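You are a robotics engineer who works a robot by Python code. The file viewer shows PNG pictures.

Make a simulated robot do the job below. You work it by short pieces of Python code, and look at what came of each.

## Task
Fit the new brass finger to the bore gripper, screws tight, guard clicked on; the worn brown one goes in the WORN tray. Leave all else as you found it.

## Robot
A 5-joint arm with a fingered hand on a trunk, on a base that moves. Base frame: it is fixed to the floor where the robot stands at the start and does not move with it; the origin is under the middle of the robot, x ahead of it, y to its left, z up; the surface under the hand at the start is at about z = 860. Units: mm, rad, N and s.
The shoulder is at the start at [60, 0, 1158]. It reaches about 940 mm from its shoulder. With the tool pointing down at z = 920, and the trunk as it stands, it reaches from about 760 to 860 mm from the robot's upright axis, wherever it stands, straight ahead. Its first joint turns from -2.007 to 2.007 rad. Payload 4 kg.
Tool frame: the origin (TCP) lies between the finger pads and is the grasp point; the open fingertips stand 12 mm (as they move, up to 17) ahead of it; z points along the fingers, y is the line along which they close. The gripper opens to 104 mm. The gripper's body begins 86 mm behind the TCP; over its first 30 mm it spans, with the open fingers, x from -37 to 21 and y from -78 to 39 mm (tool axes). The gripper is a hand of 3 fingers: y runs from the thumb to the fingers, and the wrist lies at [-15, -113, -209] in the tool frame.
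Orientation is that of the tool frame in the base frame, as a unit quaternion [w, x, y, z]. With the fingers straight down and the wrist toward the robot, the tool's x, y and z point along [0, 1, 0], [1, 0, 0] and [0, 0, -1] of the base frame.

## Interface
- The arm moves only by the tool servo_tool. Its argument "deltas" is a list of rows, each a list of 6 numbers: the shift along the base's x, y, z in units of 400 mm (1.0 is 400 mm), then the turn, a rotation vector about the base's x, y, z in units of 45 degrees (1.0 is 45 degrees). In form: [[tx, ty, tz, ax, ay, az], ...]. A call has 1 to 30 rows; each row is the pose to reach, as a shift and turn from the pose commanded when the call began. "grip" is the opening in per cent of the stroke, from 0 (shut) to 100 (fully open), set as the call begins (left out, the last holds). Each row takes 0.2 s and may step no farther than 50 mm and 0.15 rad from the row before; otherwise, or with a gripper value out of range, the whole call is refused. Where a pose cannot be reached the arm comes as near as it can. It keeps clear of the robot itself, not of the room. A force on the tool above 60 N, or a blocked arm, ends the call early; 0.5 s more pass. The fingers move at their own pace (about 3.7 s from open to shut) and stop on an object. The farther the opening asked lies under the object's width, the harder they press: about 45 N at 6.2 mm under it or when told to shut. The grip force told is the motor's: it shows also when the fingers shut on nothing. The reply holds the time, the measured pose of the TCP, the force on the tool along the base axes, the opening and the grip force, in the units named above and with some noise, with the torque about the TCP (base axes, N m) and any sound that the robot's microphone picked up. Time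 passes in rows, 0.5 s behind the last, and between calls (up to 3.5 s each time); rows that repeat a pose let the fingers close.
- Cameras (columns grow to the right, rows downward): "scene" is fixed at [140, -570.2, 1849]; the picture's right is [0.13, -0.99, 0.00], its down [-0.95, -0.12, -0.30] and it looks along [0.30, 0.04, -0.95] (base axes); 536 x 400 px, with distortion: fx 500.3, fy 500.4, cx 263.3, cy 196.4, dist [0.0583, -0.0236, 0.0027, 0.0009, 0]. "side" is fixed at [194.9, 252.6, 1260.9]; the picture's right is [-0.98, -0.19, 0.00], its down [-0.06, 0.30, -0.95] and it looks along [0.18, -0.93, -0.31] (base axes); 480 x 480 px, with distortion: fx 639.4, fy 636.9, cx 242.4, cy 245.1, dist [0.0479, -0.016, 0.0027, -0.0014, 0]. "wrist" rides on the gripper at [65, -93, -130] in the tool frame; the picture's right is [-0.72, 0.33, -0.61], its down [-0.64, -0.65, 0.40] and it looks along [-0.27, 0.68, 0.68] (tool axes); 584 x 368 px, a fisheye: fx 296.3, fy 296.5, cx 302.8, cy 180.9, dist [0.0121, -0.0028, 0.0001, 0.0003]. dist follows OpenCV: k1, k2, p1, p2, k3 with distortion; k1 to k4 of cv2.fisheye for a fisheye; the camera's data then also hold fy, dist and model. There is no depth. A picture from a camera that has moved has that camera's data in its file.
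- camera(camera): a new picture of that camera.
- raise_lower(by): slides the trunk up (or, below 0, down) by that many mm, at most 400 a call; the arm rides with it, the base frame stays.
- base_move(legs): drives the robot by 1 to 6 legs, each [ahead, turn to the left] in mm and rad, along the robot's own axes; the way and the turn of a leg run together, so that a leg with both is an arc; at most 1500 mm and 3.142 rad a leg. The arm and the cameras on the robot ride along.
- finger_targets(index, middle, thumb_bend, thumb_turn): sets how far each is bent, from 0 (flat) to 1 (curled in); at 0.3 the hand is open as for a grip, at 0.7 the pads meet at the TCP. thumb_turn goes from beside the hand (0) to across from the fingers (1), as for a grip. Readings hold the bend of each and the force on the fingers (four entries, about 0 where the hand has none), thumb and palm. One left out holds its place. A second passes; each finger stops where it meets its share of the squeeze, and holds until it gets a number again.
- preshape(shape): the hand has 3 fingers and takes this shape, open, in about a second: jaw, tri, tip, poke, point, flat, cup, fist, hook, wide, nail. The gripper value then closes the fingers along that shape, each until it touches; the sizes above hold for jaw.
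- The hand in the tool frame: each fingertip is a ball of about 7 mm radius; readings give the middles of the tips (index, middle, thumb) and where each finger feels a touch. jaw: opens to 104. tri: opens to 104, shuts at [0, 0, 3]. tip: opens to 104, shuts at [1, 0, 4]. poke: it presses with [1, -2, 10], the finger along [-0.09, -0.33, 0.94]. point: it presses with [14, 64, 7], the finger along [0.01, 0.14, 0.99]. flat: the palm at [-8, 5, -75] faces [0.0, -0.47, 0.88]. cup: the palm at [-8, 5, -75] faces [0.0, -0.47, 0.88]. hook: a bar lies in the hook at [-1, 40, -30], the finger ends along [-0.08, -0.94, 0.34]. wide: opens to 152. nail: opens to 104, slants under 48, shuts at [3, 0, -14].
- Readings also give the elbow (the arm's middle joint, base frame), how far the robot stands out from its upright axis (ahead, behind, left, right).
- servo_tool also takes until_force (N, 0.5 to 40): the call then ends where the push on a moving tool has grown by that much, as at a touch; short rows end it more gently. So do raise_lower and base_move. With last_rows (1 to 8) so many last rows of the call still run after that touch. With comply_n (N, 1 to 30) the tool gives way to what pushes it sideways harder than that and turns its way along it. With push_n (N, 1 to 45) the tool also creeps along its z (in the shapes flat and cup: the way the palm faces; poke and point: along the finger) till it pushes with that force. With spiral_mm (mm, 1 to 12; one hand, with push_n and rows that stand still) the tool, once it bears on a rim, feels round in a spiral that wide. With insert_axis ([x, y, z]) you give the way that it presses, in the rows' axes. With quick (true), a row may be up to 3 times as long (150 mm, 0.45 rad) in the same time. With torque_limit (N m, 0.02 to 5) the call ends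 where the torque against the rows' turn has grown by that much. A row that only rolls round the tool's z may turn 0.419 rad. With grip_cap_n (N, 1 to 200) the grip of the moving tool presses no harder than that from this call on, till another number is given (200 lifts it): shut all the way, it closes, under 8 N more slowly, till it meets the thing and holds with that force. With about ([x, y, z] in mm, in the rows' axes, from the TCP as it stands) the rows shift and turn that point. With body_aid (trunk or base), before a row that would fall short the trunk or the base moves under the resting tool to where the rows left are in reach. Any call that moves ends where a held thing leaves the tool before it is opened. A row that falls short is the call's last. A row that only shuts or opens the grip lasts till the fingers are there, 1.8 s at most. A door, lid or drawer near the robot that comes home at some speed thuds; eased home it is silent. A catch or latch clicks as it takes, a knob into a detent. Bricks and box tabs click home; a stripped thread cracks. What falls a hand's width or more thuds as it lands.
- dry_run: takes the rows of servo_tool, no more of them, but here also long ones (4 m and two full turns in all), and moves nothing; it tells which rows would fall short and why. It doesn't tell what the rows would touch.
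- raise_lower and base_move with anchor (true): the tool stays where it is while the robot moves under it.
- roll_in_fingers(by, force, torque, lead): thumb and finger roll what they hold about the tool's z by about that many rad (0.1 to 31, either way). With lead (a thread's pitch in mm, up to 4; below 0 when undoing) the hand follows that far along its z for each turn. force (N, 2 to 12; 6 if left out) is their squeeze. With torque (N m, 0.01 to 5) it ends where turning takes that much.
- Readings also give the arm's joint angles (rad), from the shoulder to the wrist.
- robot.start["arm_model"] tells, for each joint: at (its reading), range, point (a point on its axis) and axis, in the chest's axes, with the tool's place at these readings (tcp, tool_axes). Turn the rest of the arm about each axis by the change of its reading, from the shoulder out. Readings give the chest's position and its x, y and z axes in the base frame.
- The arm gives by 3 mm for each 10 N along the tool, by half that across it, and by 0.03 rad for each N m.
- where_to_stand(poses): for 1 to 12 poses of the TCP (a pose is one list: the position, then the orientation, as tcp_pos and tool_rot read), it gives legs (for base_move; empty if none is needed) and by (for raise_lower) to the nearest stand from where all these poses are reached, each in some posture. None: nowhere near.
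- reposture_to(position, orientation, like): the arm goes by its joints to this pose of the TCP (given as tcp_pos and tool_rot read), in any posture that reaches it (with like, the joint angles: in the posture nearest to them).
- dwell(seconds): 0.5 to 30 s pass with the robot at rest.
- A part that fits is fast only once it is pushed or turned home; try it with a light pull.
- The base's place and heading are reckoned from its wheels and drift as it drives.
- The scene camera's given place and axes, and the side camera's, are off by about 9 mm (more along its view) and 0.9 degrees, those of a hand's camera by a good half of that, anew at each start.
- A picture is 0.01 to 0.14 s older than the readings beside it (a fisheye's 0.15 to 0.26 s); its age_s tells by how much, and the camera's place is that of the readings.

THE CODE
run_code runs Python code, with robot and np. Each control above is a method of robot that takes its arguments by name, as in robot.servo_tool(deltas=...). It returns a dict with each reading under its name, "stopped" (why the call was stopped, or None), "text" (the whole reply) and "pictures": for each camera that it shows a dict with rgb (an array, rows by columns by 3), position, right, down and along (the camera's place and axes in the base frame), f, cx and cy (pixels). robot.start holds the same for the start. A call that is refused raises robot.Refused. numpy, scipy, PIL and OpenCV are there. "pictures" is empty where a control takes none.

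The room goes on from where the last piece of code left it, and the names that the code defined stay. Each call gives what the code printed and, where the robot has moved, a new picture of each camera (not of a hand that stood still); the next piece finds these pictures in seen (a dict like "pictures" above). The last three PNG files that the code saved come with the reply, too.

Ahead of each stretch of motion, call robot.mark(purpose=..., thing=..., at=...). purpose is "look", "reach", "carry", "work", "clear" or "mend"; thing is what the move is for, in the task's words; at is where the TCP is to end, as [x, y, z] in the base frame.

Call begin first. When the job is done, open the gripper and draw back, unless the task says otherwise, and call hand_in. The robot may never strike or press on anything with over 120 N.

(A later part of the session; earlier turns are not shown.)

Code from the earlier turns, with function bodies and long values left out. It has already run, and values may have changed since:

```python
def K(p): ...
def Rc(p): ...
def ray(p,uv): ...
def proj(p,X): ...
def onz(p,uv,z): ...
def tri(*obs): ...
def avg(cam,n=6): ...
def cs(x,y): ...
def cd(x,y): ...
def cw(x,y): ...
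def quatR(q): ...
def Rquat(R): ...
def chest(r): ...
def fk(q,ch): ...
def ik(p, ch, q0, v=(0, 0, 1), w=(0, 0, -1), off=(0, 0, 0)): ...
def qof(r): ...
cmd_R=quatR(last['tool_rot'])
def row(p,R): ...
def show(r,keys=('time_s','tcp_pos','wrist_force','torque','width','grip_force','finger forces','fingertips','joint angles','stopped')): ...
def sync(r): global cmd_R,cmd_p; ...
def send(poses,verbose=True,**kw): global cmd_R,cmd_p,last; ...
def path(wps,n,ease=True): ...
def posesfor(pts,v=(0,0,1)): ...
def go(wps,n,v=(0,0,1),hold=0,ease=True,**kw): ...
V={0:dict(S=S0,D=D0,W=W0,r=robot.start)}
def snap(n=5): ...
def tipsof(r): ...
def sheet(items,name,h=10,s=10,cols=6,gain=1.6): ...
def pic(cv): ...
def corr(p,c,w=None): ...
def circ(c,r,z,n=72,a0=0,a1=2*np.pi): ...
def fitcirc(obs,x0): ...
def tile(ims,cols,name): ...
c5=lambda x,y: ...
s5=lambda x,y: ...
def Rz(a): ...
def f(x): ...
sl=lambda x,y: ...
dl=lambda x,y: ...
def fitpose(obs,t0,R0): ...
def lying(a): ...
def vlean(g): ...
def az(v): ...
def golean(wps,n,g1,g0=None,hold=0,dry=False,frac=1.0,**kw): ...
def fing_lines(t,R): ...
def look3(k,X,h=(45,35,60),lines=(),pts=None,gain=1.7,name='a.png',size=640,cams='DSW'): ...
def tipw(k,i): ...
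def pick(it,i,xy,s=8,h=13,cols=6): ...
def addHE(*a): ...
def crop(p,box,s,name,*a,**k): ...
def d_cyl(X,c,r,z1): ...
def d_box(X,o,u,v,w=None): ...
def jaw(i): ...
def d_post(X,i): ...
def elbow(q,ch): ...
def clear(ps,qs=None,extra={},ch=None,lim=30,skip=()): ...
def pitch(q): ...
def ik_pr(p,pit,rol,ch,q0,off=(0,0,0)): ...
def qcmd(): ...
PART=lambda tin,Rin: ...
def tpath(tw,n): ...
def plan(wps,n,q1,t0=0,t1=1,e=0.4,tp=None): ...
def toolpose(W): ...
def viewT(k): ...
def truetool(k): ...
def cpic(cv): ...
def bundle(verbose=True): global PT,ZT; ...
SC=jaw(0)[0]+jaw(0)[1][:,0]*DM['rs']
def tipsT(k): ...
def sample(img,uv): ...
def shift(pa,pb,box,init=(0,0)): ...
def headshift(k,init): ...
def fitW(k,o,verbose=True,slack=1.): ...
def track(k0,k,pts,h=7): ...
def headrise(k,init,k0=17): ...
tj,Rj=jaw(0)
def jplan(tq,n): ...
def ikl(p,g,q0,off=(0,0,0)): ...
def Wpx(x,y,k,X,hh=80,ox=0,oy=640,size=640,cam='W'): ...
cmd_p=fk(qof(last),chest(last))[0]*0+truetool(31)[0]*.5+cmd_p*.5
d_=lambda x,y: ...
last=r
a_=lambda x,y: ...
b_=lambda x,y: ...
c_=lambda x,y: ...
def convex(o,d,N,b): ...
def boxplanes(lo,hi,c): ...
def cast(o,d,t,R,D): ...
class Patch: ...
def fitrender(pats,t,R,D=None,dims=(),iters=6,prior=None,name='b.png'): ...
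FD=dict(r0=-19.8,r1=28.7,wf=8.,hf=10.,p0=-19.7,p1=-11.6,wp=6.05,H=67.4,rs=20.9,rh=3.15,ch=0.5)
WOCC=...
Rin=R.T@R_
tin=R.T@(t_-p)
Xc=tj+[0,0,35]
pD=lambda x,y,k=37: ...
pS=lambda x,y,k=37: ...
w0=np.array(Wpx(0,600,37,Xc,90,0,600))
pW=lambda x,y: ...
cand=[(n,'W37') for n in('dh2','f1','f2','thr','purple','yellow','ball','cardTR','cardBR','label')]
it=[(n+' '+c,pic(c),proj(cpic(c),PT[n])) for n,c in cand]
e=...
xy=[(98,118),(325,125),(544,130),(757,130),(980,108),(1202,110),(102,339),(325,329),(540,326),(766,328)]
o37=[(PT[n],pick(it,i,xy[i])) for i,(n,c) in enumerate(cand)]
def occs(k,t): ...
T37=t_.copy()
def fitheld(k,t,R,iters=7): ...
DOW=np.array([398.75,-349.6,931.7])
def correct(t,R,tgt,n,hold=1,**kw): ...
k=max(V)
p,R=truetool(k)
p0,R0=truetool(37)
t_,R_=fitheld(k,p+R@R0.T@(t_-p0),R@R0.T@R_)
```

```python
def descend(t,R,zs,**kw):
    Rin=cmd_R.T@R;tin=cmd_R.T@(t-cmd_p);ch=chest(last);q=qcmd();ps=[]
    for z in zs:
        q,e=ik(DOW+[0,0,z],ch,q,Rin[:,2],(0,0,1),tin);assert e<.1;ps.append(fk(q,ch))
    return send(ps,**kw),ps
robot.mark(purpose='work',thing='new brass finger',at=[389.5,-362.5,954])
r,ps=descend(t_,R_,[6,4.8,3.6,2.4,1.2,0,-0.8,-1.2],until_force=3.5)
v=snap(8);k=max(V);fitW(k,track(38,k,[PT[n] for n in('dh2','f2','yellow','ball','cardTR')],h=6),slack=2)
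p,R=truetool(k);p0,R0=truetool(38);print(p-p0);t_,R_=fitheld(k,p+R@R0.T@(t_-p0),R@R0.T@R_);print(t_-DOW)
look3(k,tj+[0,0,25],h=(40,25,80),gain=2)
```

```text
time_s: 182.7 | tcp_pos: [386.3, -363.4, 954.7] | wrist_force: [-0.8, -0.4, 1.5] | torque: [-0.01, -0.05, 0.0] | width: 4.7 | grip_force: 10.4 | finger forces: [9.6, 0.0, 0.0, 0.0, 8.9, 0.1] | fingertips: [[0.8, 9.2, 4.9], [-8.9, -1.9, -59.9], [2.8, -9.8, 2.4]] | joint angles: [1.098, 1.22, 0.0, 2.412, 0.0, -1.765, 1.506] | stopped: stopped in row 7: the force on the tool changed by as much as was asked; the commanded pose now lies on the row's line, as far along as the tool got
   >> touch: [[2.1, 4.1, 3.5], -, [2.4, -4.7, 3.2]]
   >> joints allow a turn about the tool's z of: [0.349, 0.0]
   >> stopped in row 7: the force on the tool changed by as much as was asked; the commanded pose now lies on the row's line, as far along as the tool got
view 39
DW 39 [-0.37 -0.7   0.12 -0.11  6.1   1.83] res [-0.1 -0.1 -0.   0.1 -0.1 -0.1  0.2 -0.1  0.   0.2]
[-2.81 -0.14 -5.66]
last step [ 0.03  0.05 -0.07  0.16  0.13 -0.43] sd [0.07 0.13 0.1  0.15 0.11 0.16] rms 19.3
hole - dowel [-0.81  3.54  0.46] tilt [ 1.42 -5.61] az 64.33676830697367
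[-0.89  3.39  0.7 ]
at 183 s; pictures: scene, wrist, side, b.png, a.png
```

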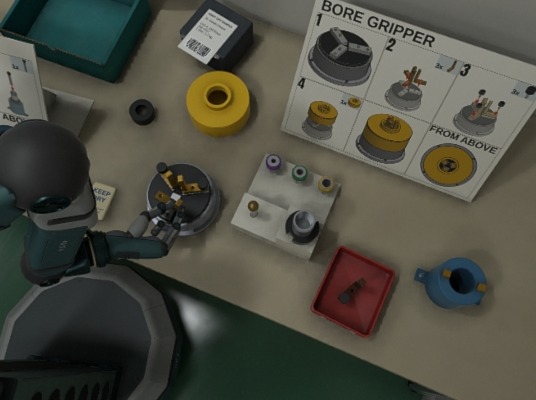

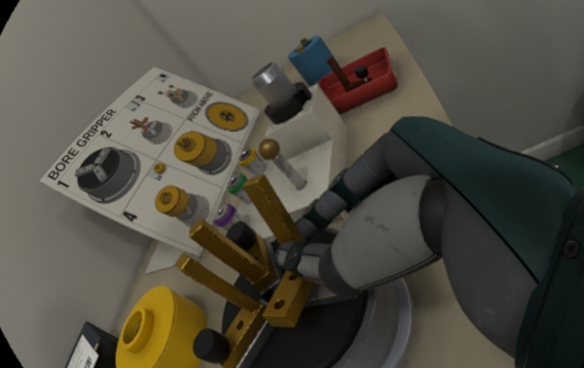

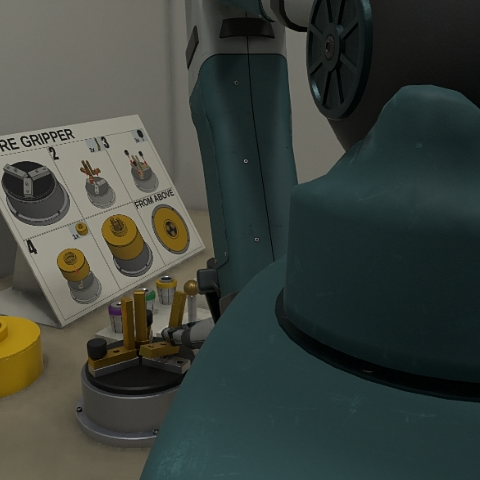

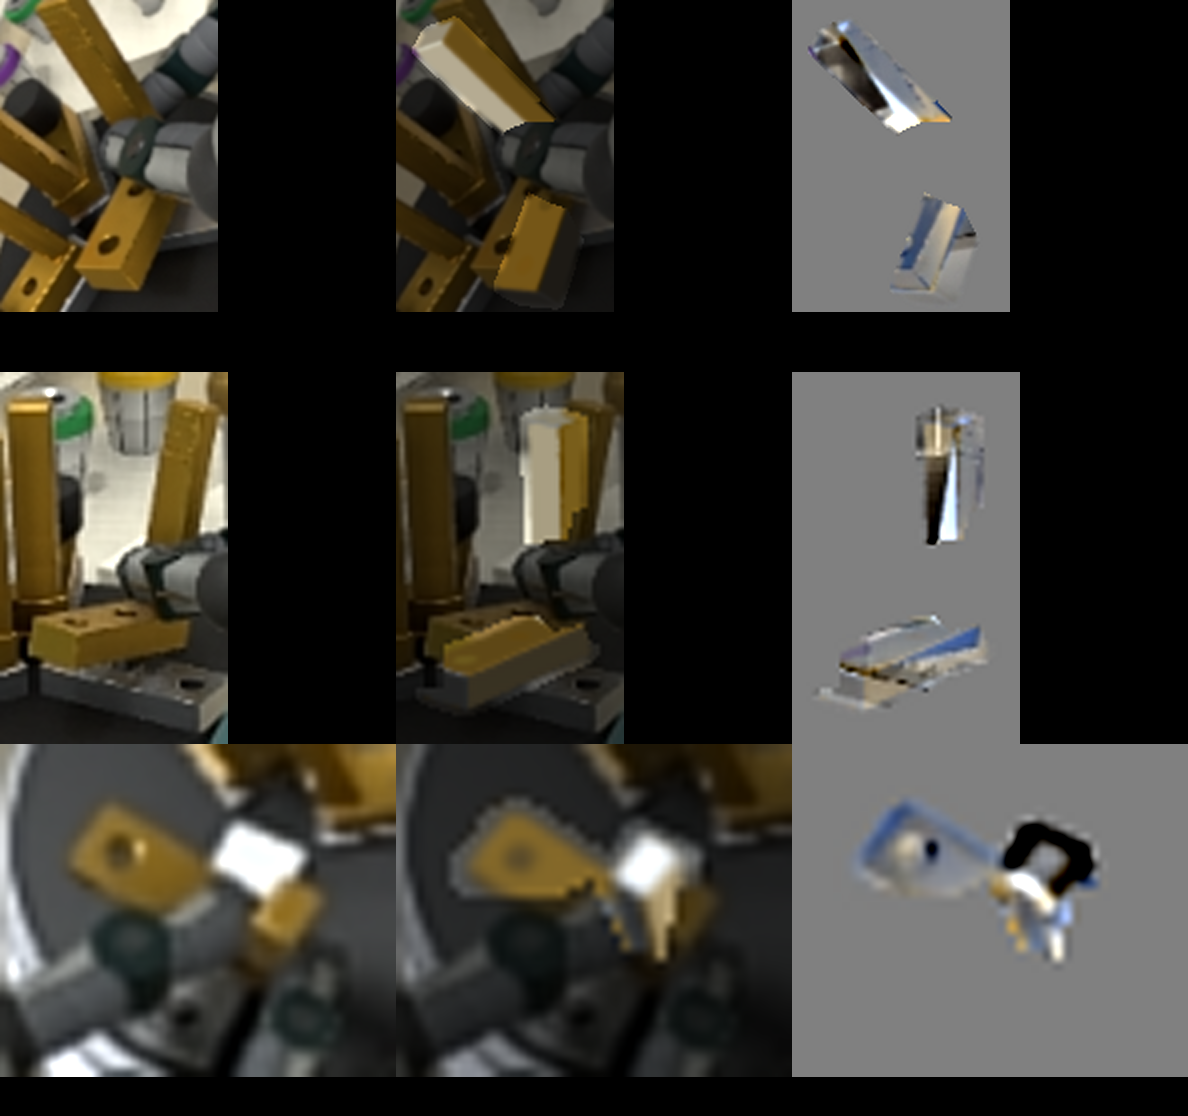

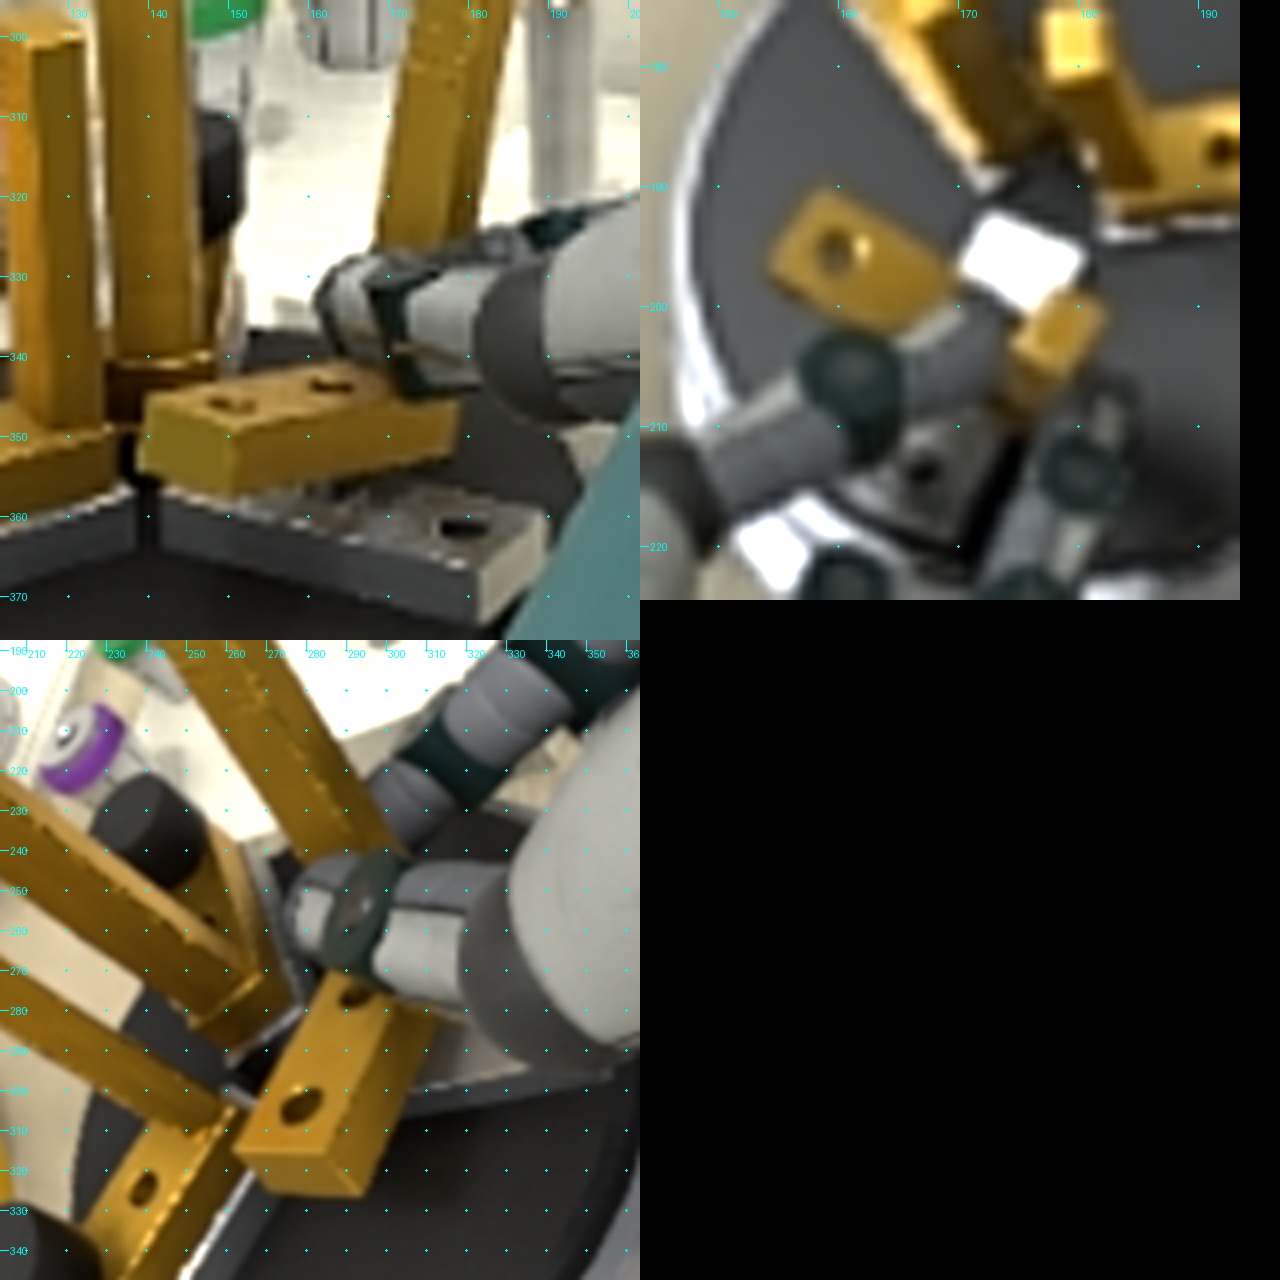

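```python
Xc=tj+[0,0,25];k=39
def pickers(k,Xc,h=(40,25,80)):
    return (lambda x,y:Wpx(x,y,k,Xc,h[0],0,0,cam='D'),lambda x,y:Wpx(x,y,k,Xc,h[1],640,0,cam='S'),lambda x,y:Wpx(x,y,k,Xc,h[2],0,640))
pD,pS,pW=pickers(39,Xc)
t_,R_,e=fitpose([('D39',pD(331,385),'0,0,hf'),('D39',pD(232,405),'rs,0,hf'),('D39',pD(146,402),'r1,-wf,hf'),('D39',pD(228,496),'r1,wf,0'),('D39',pD(452,456),'r0,wf,0'),
('S39',pS(843,250),'rs,0,hf'),('S39',pS(1058,335),'(p0+p1)/2,0,H'),('W39',pW(300,1105),'rs,0,hf'),('W39',pW(362,1199),'r1,wf,0'),('W39',pW(232,1148),'r1,-wf,hf')],t_,R_)
print(t_-DOW,e)
WOCC=[[(292,226),(330,180),(380,180),(380,300),(340,300),(318,288),(300,281),(287,274),(274,269),(272,254),(278,241),(290,239),(304,240),(305,238)]]
t_,R_=fitheld(39,t_,R_);print(t_-DOW,(tipsT(39)-t_)@R_)
for k in(37,38,39):
    r_=V[k]['r'];print(k,truetool(k)[0],toolpose(V[k]['W'])[0],r_['tcp_pos'],fk(qof(r_),chest(r_))[0],qof(r_).tolist())
for P in ps[:7:2]: print(P[0])
```

```text
[0.47 3.93 7.95] [-0.2  0.3 -0.3 -0.2  0.1 -1.1 -0.6  0.1 -0.  -0.2 -0.7  0.1 -0.  -0.1  0.6  0.3 -0.5 -0.6  0.5  0. ]
last step [ 0.01 -0.01 -0.01 -0.04 -0.   -0.03] sd [0.03 0.05 0.04 0.1  0.05 0.08] rms 7.3
hole - dowel [0.95 3.71 7.65] tilt [ -7.39 -13.1 ] az 68.08818729693068
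[0.87 3.56 7.89] [[-26.21   0.23  21.41]
 [ -9.26  63.98  29.39]
 [ -6.95   0.65  21.37]]
37 [ 386.05 -366.07  969.88] [ 387.43 -365.23  968.65] [386.2, -364.7, 970.1] [ 386.95 -363.82  968.77] [1.101, 1.204, 2.428, -1.82, 1.407]
38 [ 389.61 -363.88  960.81] [ 389.8  -362.6   959.23] [390.3, -362.3, 960.5] [ 389.4  -363.01  959.94] [1.093, 1.204, 2.421, -1.766, 1.489]
39 [ 386.8  -364.02  955.15] [ 387.01 -362.76  955.09] [386.3, -363.4, 954.7] [ 386.79 -363.14  954.4 ] [1.098, 1.22, 2.412, -1.765, 1.506]
[ 387.7  -362.79  958.67]
[ 387.7  -362.79  956.27]
[ 387.7  -362.79  953.87]
[ 387.7  -362.79  951.87]
at 183 s; pictures: b.png
```

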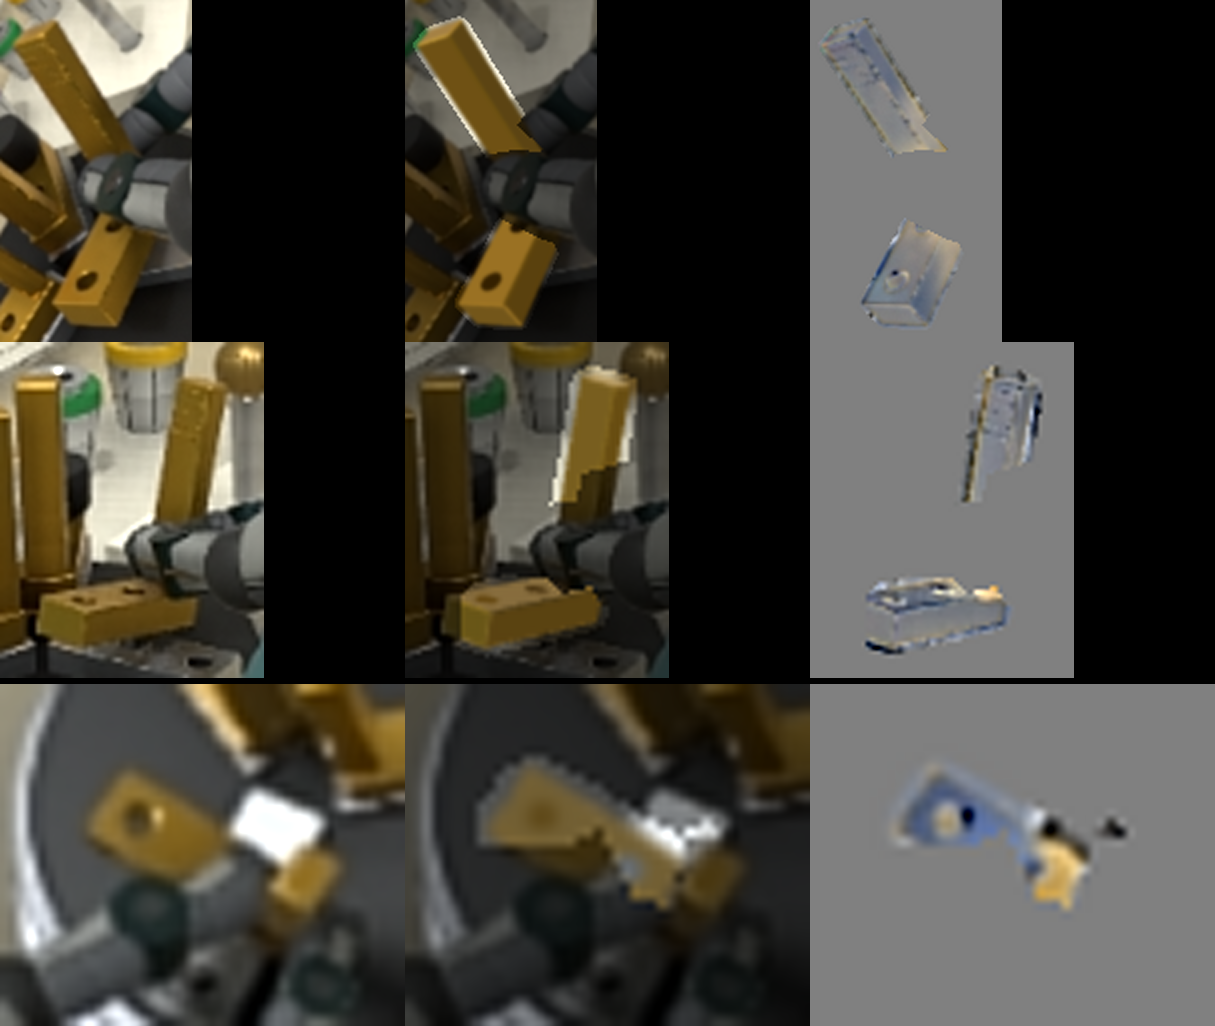

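```python
robot.mark(purpose='mend',thing='new brass finger',at=[388,-363,963])
q=qof(last);cmd_p,cmd_R=np.r_[ps[0][0][:2],954.6],ps[0][1]
r=send([(cmd_p+[0,0,z],cmd_R) for z in(4,8.5,8.5,8.5)])
v=snap(8);k=max(V);fitW(k,track(38,k,[PT[n] for n in('dh2','f2','yellow','ball','cardTR')],h=6),slack=2)
look3(k,Xc,h=(40,25,80),gain=2)
```

```text
time_s: 183.6 | tcp_pos: [387.1, -363.4, 963.9] | wrist_force: [0.7, 0.5, -1.2] | torque: [-0.01, -0.01, 0.02] | width: 4.7 | grip_force: 10.1 | finger forces: [9.0, 0.0, 0.0, 0.1, 8.8, 0.0] | fingertips: [[0.8, 9.2, 4.9], [-8.9, -1.9, -59.9], [0.8, -10.7, 2.3]] | joint angles: [1.096, 1.19, 0.0, 2.433, 0.0, -1.758, 1.504] | stopped: None
   >> mean force: [-0.28, 0.14, -0.74]
   >> touch: [[0.9, 4.1, 3.4], -, [0.8, -4.9, 3.6]]
   >> joints allow a turn about the tool's z of: [0.349, 0.0]
view 40
DW 40 [-0.03 -0.28  0.54  0.62  9.9   2.08] res [ 0.  -0.3 -0.2  0.2  0.   0.2  0.3 -0.1 -0.1  0. ]
at 184 s; pictures: scene, wrist, side, a.png
```

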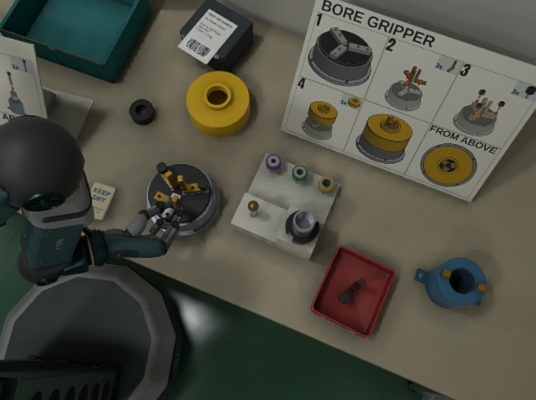

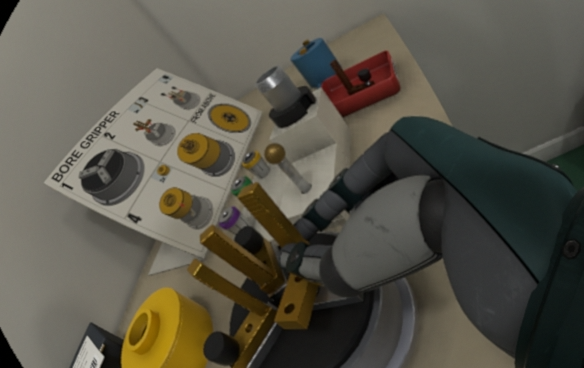

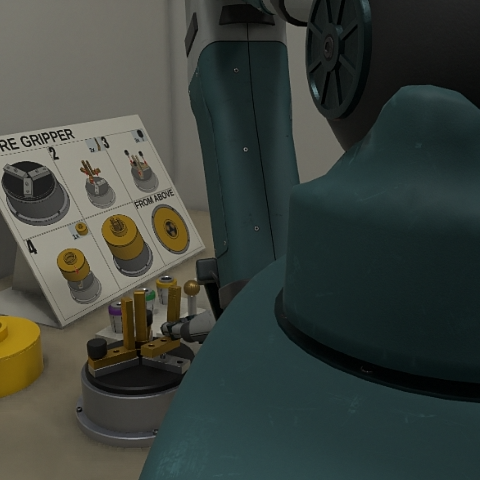

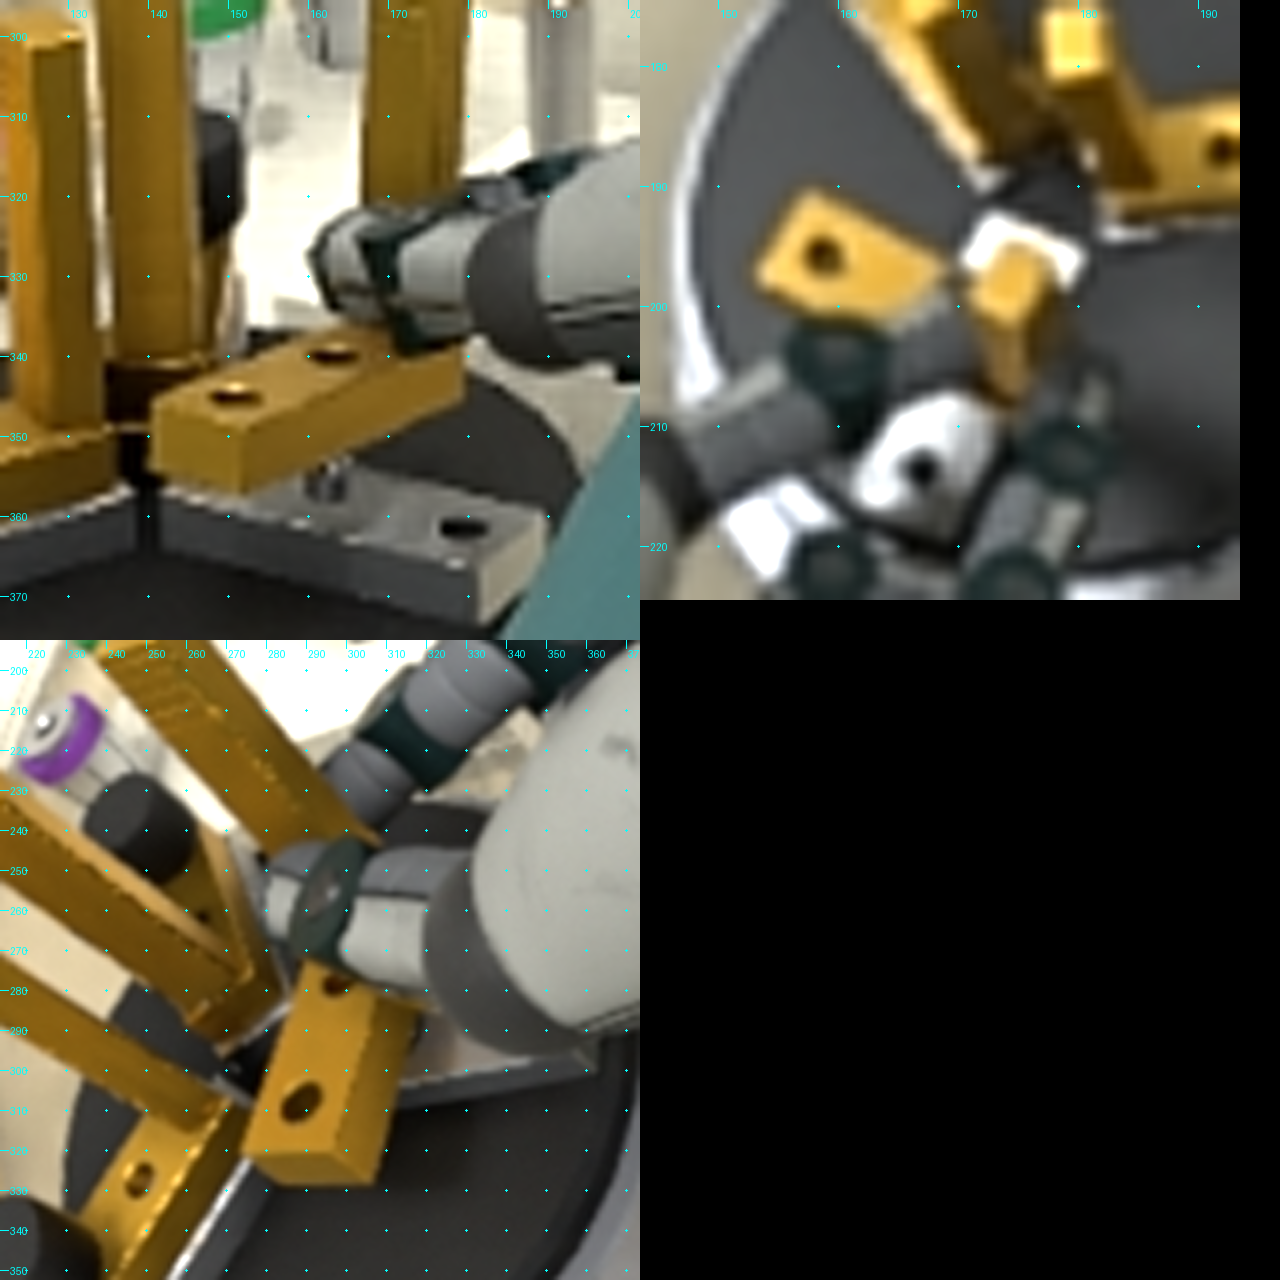

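```python
pD,pS,pW=pickers(40,Xc)
t_,R_,e=fitpose([('D40',pD(335,354),'0,0,hf'),('D40',pD(237,396),'rs,0,hf'),('D40',pD(152,402),'r1,-wf,hf'),('D40',pD(243,494),'r1,wf,0'),('D40',pD(465,403),'r0,wf,0'),
('S40',pS(824,256),'rs,0,hf'),('S40',pS(1012,281),'(p0+p1)/2,0,H'),('W40',pW(301,1102),'rs,0,hf'),('W40',pW(374,1187),'r1,wf,0'),('W40',pW(242,1151),'r1,-wf,hf')],t_,R_)
print(t_-DOW,e)
def occs(k,t):
    p,R=truetool(k);p0,R0=truetool(37)
    sD=proj(cpic('D37'),p)-proj(cpic('D37'),p0);sS=proj(cpic('S37'),p)-proj(cpic('S37'),p0)
    return [('W%d'%k,WOCC+[[(310,284),(330,284),(330,300),(318,300)]]),
    ('D%d'%k,[np.array([(159,322),(164,316),(178,314),(179,308),(210,300),(210,345),(184,340),(181,336),(174,337),(170,333),(163,333)])+sD,[(154,272),(182,272),(182,292),(154,292)],[(120,338),(138,338),(138,362),(120,362)],[(138,330),(152,330),(152,337),(138,344)]]),
    ('S%d'%k,[np.array([(150,201),(164,201),(168,198),(171,199),(172,207),(177,208),(178,200),(190,198),(190,225),(150,225)])+sS,[(169,180),(184,180),(184,200),(178,200),(176,193),(169,193)]])]
t_,R_=fitheld(40,t_,R_);print(t_-DOW)
tw,Rw,_=fitrender([Patch('D5',tj,Rj,[[(168,330),(192,330),(192,352),(186,356),(170,356)],[(130,280),(145,280),(145,350),(130,350)]]),Patch('W17',tj,Rj,[[(274,235),(290,220),(300,195),(330,195),(330,280),(268,280),(272,260),(276,255)],[(240,195),(240,130),(312,130),(312,140),(252,192)]]),Patch('W13',tj,Rj,[[(226,236),(260,228),(260,270),(226,270)],[(215,205),(215,165),(275,165),(266,177),(224,208)]])],tj,Rj,name='c.png')
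print('worn seat',tw-DOW,np.degrees(Rw[:2,2]),az(Rw[:,0]))
pd=cpic('D30');ps_=cpic('S30');pw=cpic('W29')
L=[circ(DOW,2.9,DOW[2]+z,24) for z in(0,5)]
tile([crop(pd,(152,345,174,365),28,'/tmp/t.png',1.8,grid=5,lines=[proj(pd,l) for l in L]),crop(cpic('D33'),(152,345,174,365),28,'/tmp/t.png',2.5,grid=5),crop(ps_,(163,196,179,212),38,'/tmp/t.png',1.1,grid=5,lines=[proj(ps_,l) for l in L]),crop(cpic('S33'),(163,196,179,212),38,'/tmp/t.png',2,grid=5)],2,'a.png')
```

```text
[-1.55  3.83 12.54] [-0.1  0.5 -0.1  0.   0.  -0.6 -0.2 -0.   0.  -0.2 -0.4 -0.1 -0.1 -0.   0.7  0.1 -0.5 -0.8  0.2  0.2]
last step [ 0.01 -0.   -0.03  0.09  0.01  0.04] sd [0.03 0.05 0.05 0.07 0.04 0.07] rms 8.3
hole - dowel [-0.54  3.07 11.87] tilt [-2.39 -6.46] az 69.77832552889346
[-0.62  2.92 12.11]
last step [-0.01 -0.01 -0.01  0.02  0.01  0.05] sd [0.03 0.05 0.05 0.05 0.03 0.06] rms 6.7
worn seat [ 0.1  -0.41  0.09] [-0.5   0.74] 165.29523250618382
at 184 s; pictures: b.png, c.png, a.png
```

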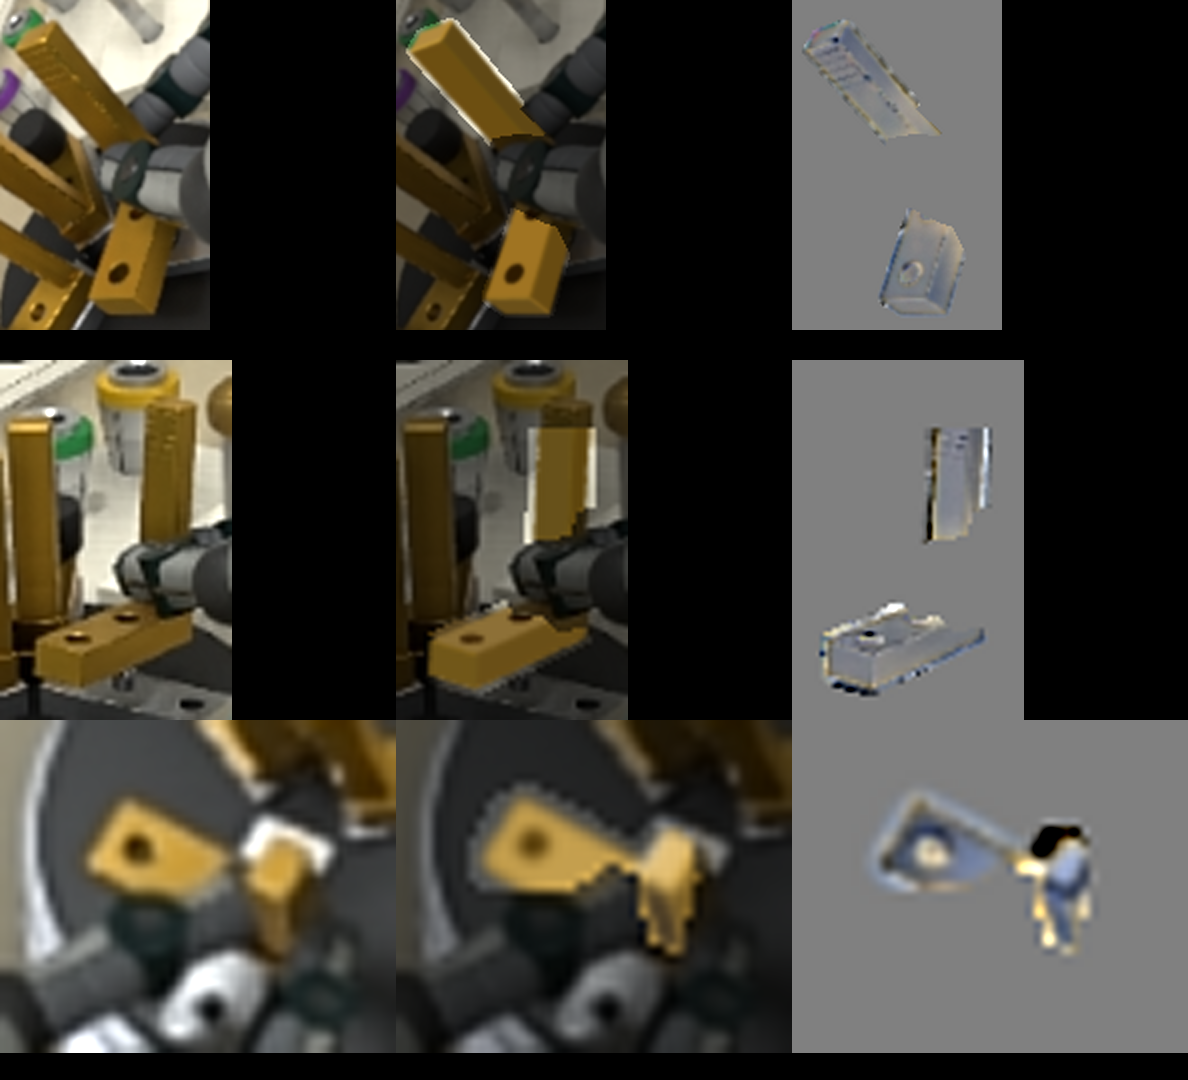

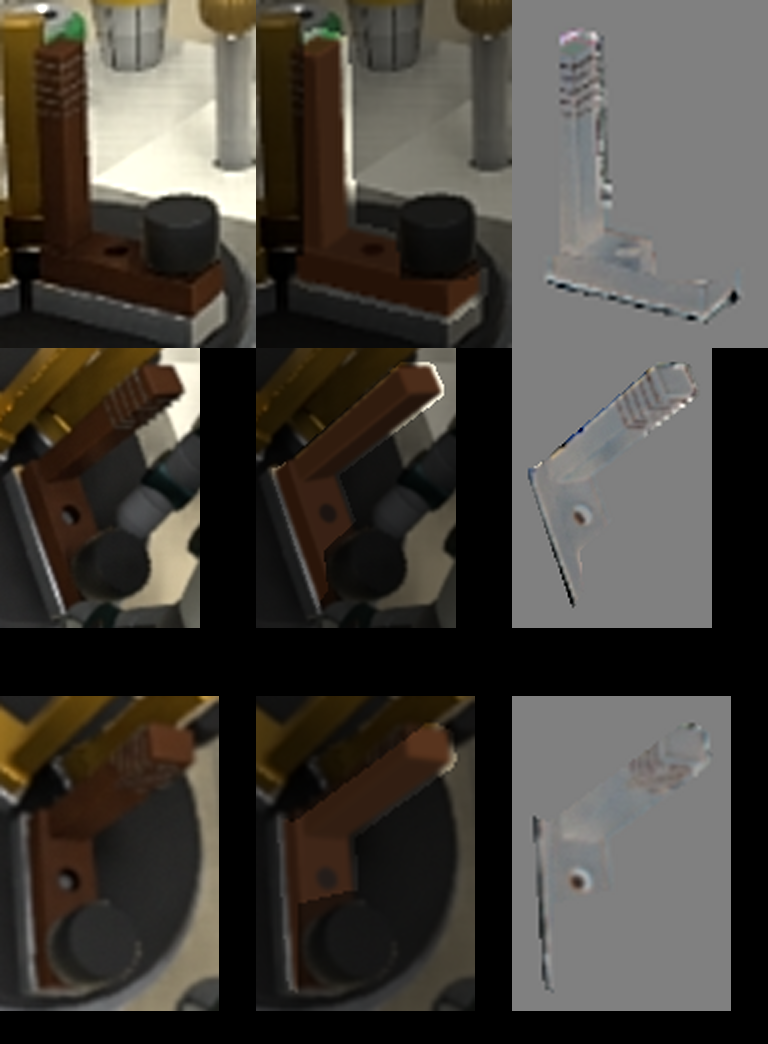

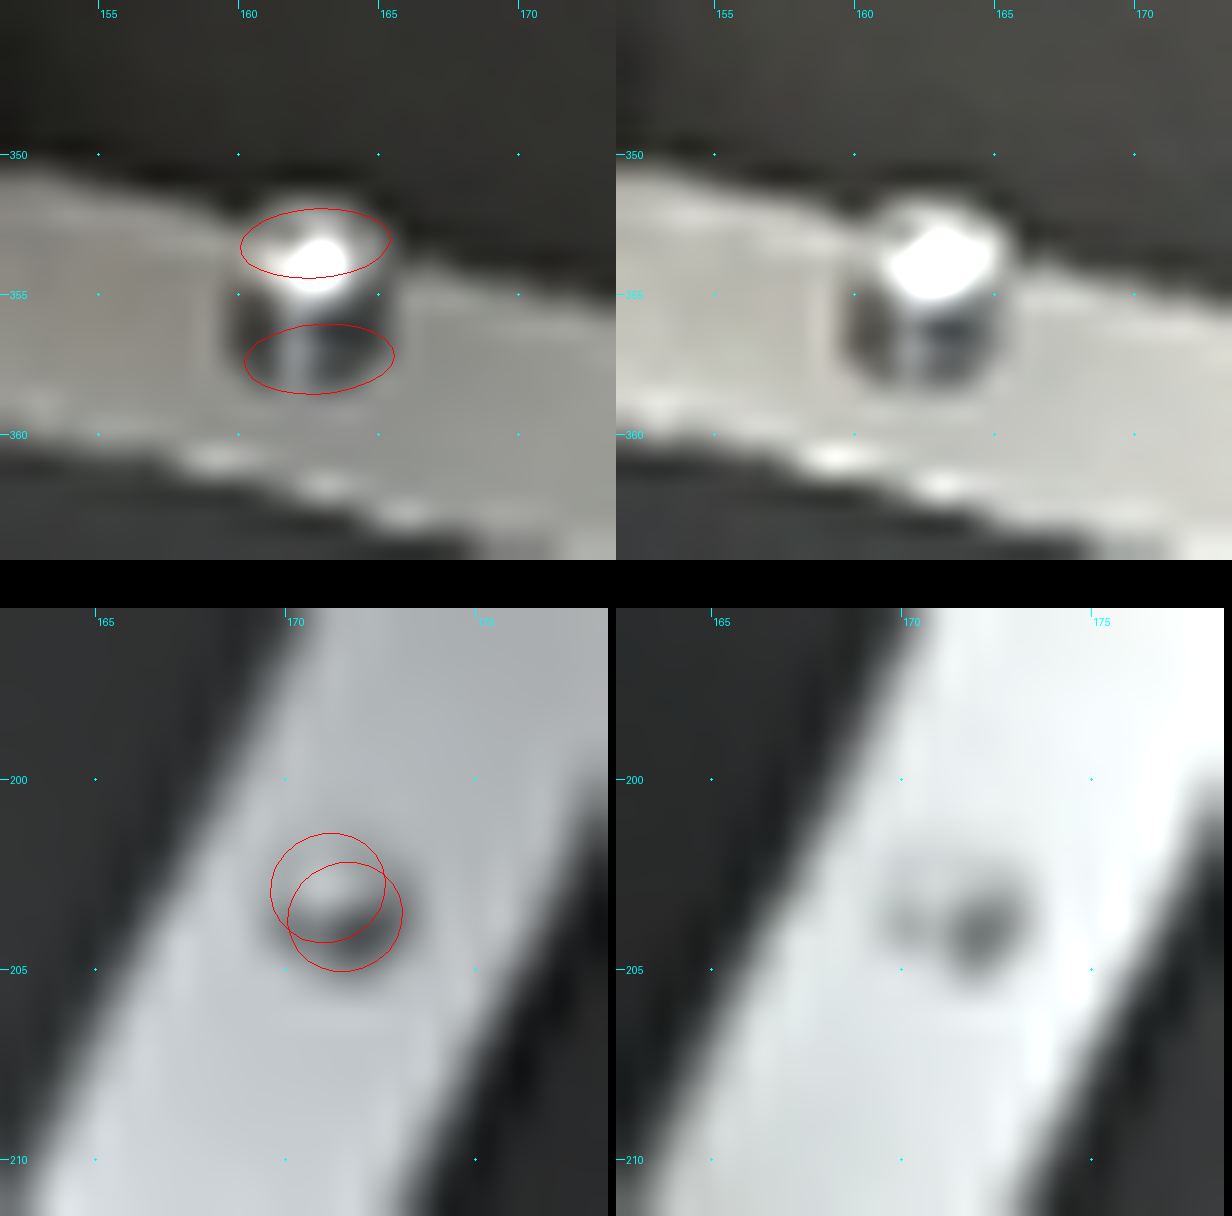

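```python
DOW=np.array([399.0,-349.75,931.7])
def fittrans(pats,t,R,iters=5):
    for i in range(iters):
        for P in pats: P.prep(t,R,FD)
        F=lambda x:np.concatenate([P.res(t+x,R,FD) for P in pats]);r0=F(np.zeros(3));J=np.stack([(F(.3*e)-F(-.3*e))/.6 for e in np.eye(3)],1)
        w=1/(1+(r0/10)**2);t=t-1.2*np.linalg.solve(J.T@(J*w[:,None])+200*np.eye(3),J.T@(w*r0))
    return t
def subsets(k,t,R):
    P={c[0]:Patch(c,t,R,o) for c,o in occs(k,t)};out={}
    for s in('DS','DW','SW'): out[s]=fittrans([P[c] for c in s],t,R);print(s,out[s]-DOW)
    return out
o=subsets(40,t_,R_);tm=(t_+o['DS'])/2
r=correct(tm,R_,DOW+[0,0,9.0],3,hold=2)
def remeasure(k0,t,R,n=8):
    v=snap(n);k=max(V);fitW(k,track(37,k,[PT[n] for n in('dh2','f2','yellow','ball','cardTR')],h=6),slack=2)
    p,Rt=truetool(k);p0,R0=truetool(k0);print('moved',p-p0);t,R=fitheld(k,p+Rt@R0.T@(t-p0),Rt@R0.T@R);print('all',t-DOW)
    o=subsets(k,t,R);look3(k,Xc,h=(40,25,80),gain=2);return t,R,o
t_,R_,o=remeasure(40,t_,R_)
```

```text
DS [-1.52  3.16 12.02]
DW [-0.85  3.06 12.11]
SW [-0.83  3.09 12.22]
[ 1.09  1.25  2.4  -1.85  1.41]
time_s: 184.7 | tcp_pos: [389.2, -363.8, 961.7] | wrist_force: [0.2, 0.4, -0.7] | torque: [0.0, 0.02, -0.03] | width: 4.6 | grip_force: 9.8 | finger forces: [9.1, 0.1, 0.0, 0.0, 9.2, 0.1] | fingertips: [[1.5, 8.4, 4.4], [-8.9, -1.9, -59.9], [-1.2, -10.7, 2.3]] | joint angles: [1.094, 1.246, 0.0, 2.393, 0.0, -1.854, 1.414] | stopped: None
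   >> mean force: [0.07, 0.08, -1.17]
   >> touch: [[-0.1, 3.9, 3.5], -, [0.3, -4.7, 2.6]]
   >> joints allow a turn about the tool's z of: [0.0, 0.0]
view 41
DW 41 [ 0.47 -1.75  0.7   4.42 -0.9   1.54] res [-0.   0.   0.  -0.  -0.2 -0.1  0.   0.   0.1  0.1]
moved [ 2.46 -2.58 -0.65]
last step [-0.17  0.16 -0.01 -0.24  0.3  -0.02] sd [0.05 0.09 0.07 0.13 0.09 0.12] rms 13.6
hole - dowel [ 0.11 -0.68  7.1 ] tilt [ 2.44 -2.35] az 74.4163399409728
all [-0.22 -0.68  7.34]
DS [-0.36 -1.04  6.12]
DW [-0.37  0.26  7.25]
SW [-0.12 -0.05  7.02]
at 185 s; pictures: scene, wrist, side, b.png, a.png
```

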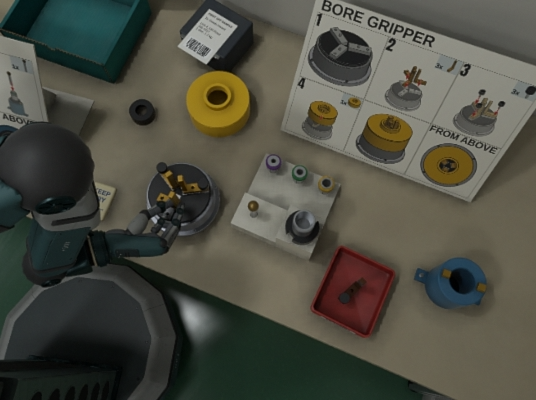

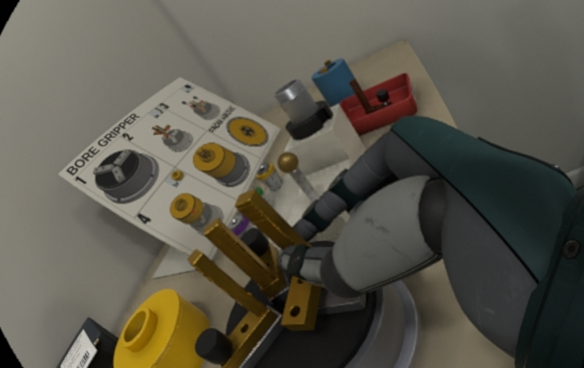

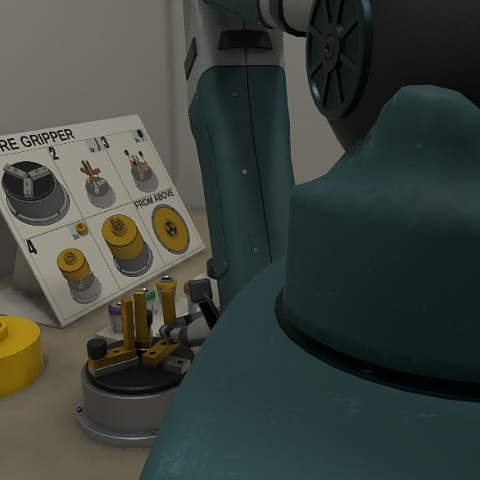

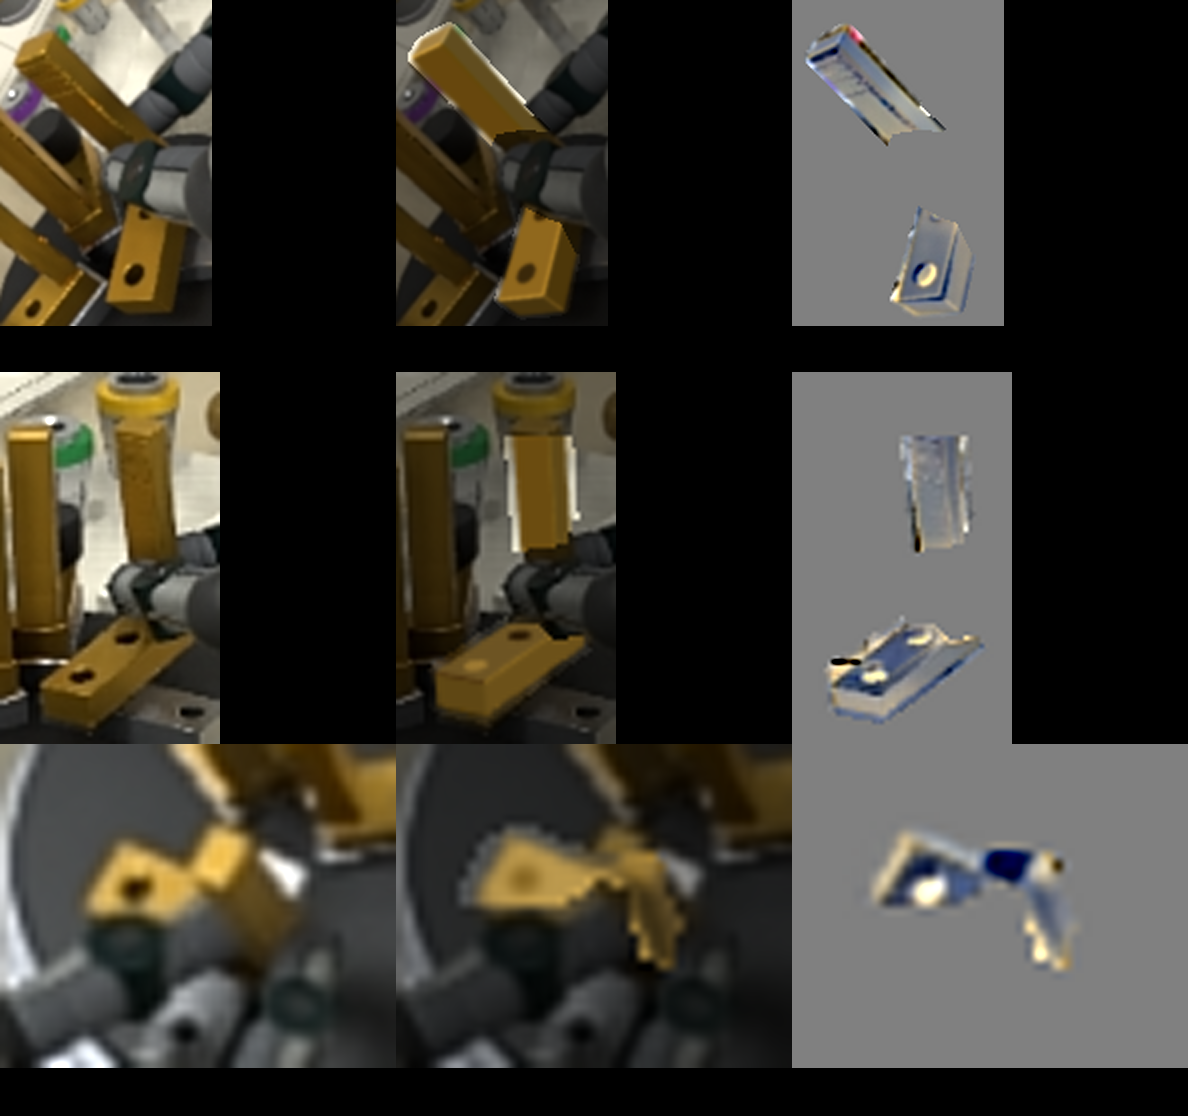

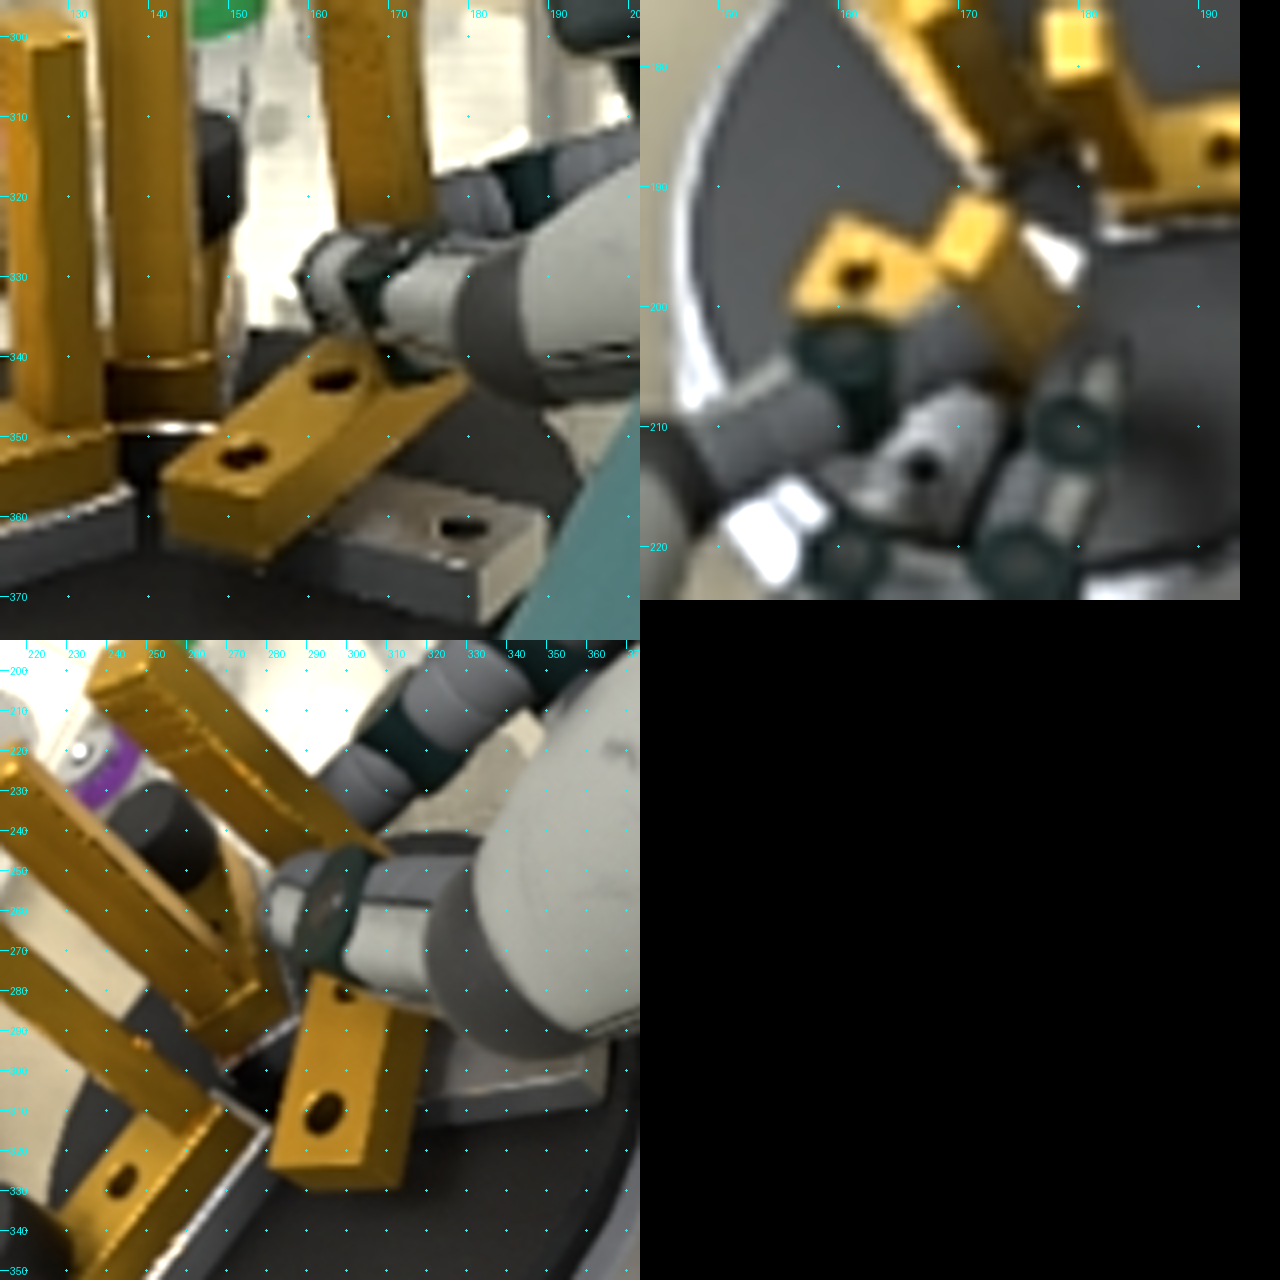

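```python
pD,pS,pW=pickers(41,Xc)
t_,R_,e=fitpose([('D41',pD(333,378),'0,0,hf'),('D41',pD(246,458),'rs,0,hf'),('D41',pD(161,472),'r1,-wf,hf'),('D41',pD(258,567),'r1,wf,0'),('D41',pD(470,397),'r0,wf,0'),
('S41',pS(857,275),'rs,0,hf'),('S41',pS(970,237),'(p0+p1)/2,0,H'),('W41',pW(324,1112),'rs,0,hf'),('W41',pW(401,1190),'r1,wf,0'),('W41',pW(267,1167),'r1,-wf,hf')],t_,R_)
print(t_-DOW,e)
t_,R_=fitheld(41,t_,R_,9);print(t_-DOW);o=subsets(41,t_,R_)
```

```text
[-0.72 -2.54  6.47] [ 0.1  0.6 -0.7 -0.5 -0.4 -0.5 -0.  -1.2 -0.1 -1.   0.2 -0.3  0.1  0.2  1.   0.9 -0.2 -0.   1.3 -0.1]
last step [ 0.   -0.01  0.   -0.04 -0.02  0.  ] sd [0.03 0.06 0.05 0.08 0.05 0.07] rms 8.8
hole - dowel [-0.03 -2.62  7.07] tilt [1.55 4.68] az 72.5053044002221
[-0.36 -2.62  7.31]
DS [-0.52 -2.66  5.99]
DW [-0.42 -2.48  7.42]
SW [-0.37 -2.6   7.45]
at 185 s; pictures: b.png
```

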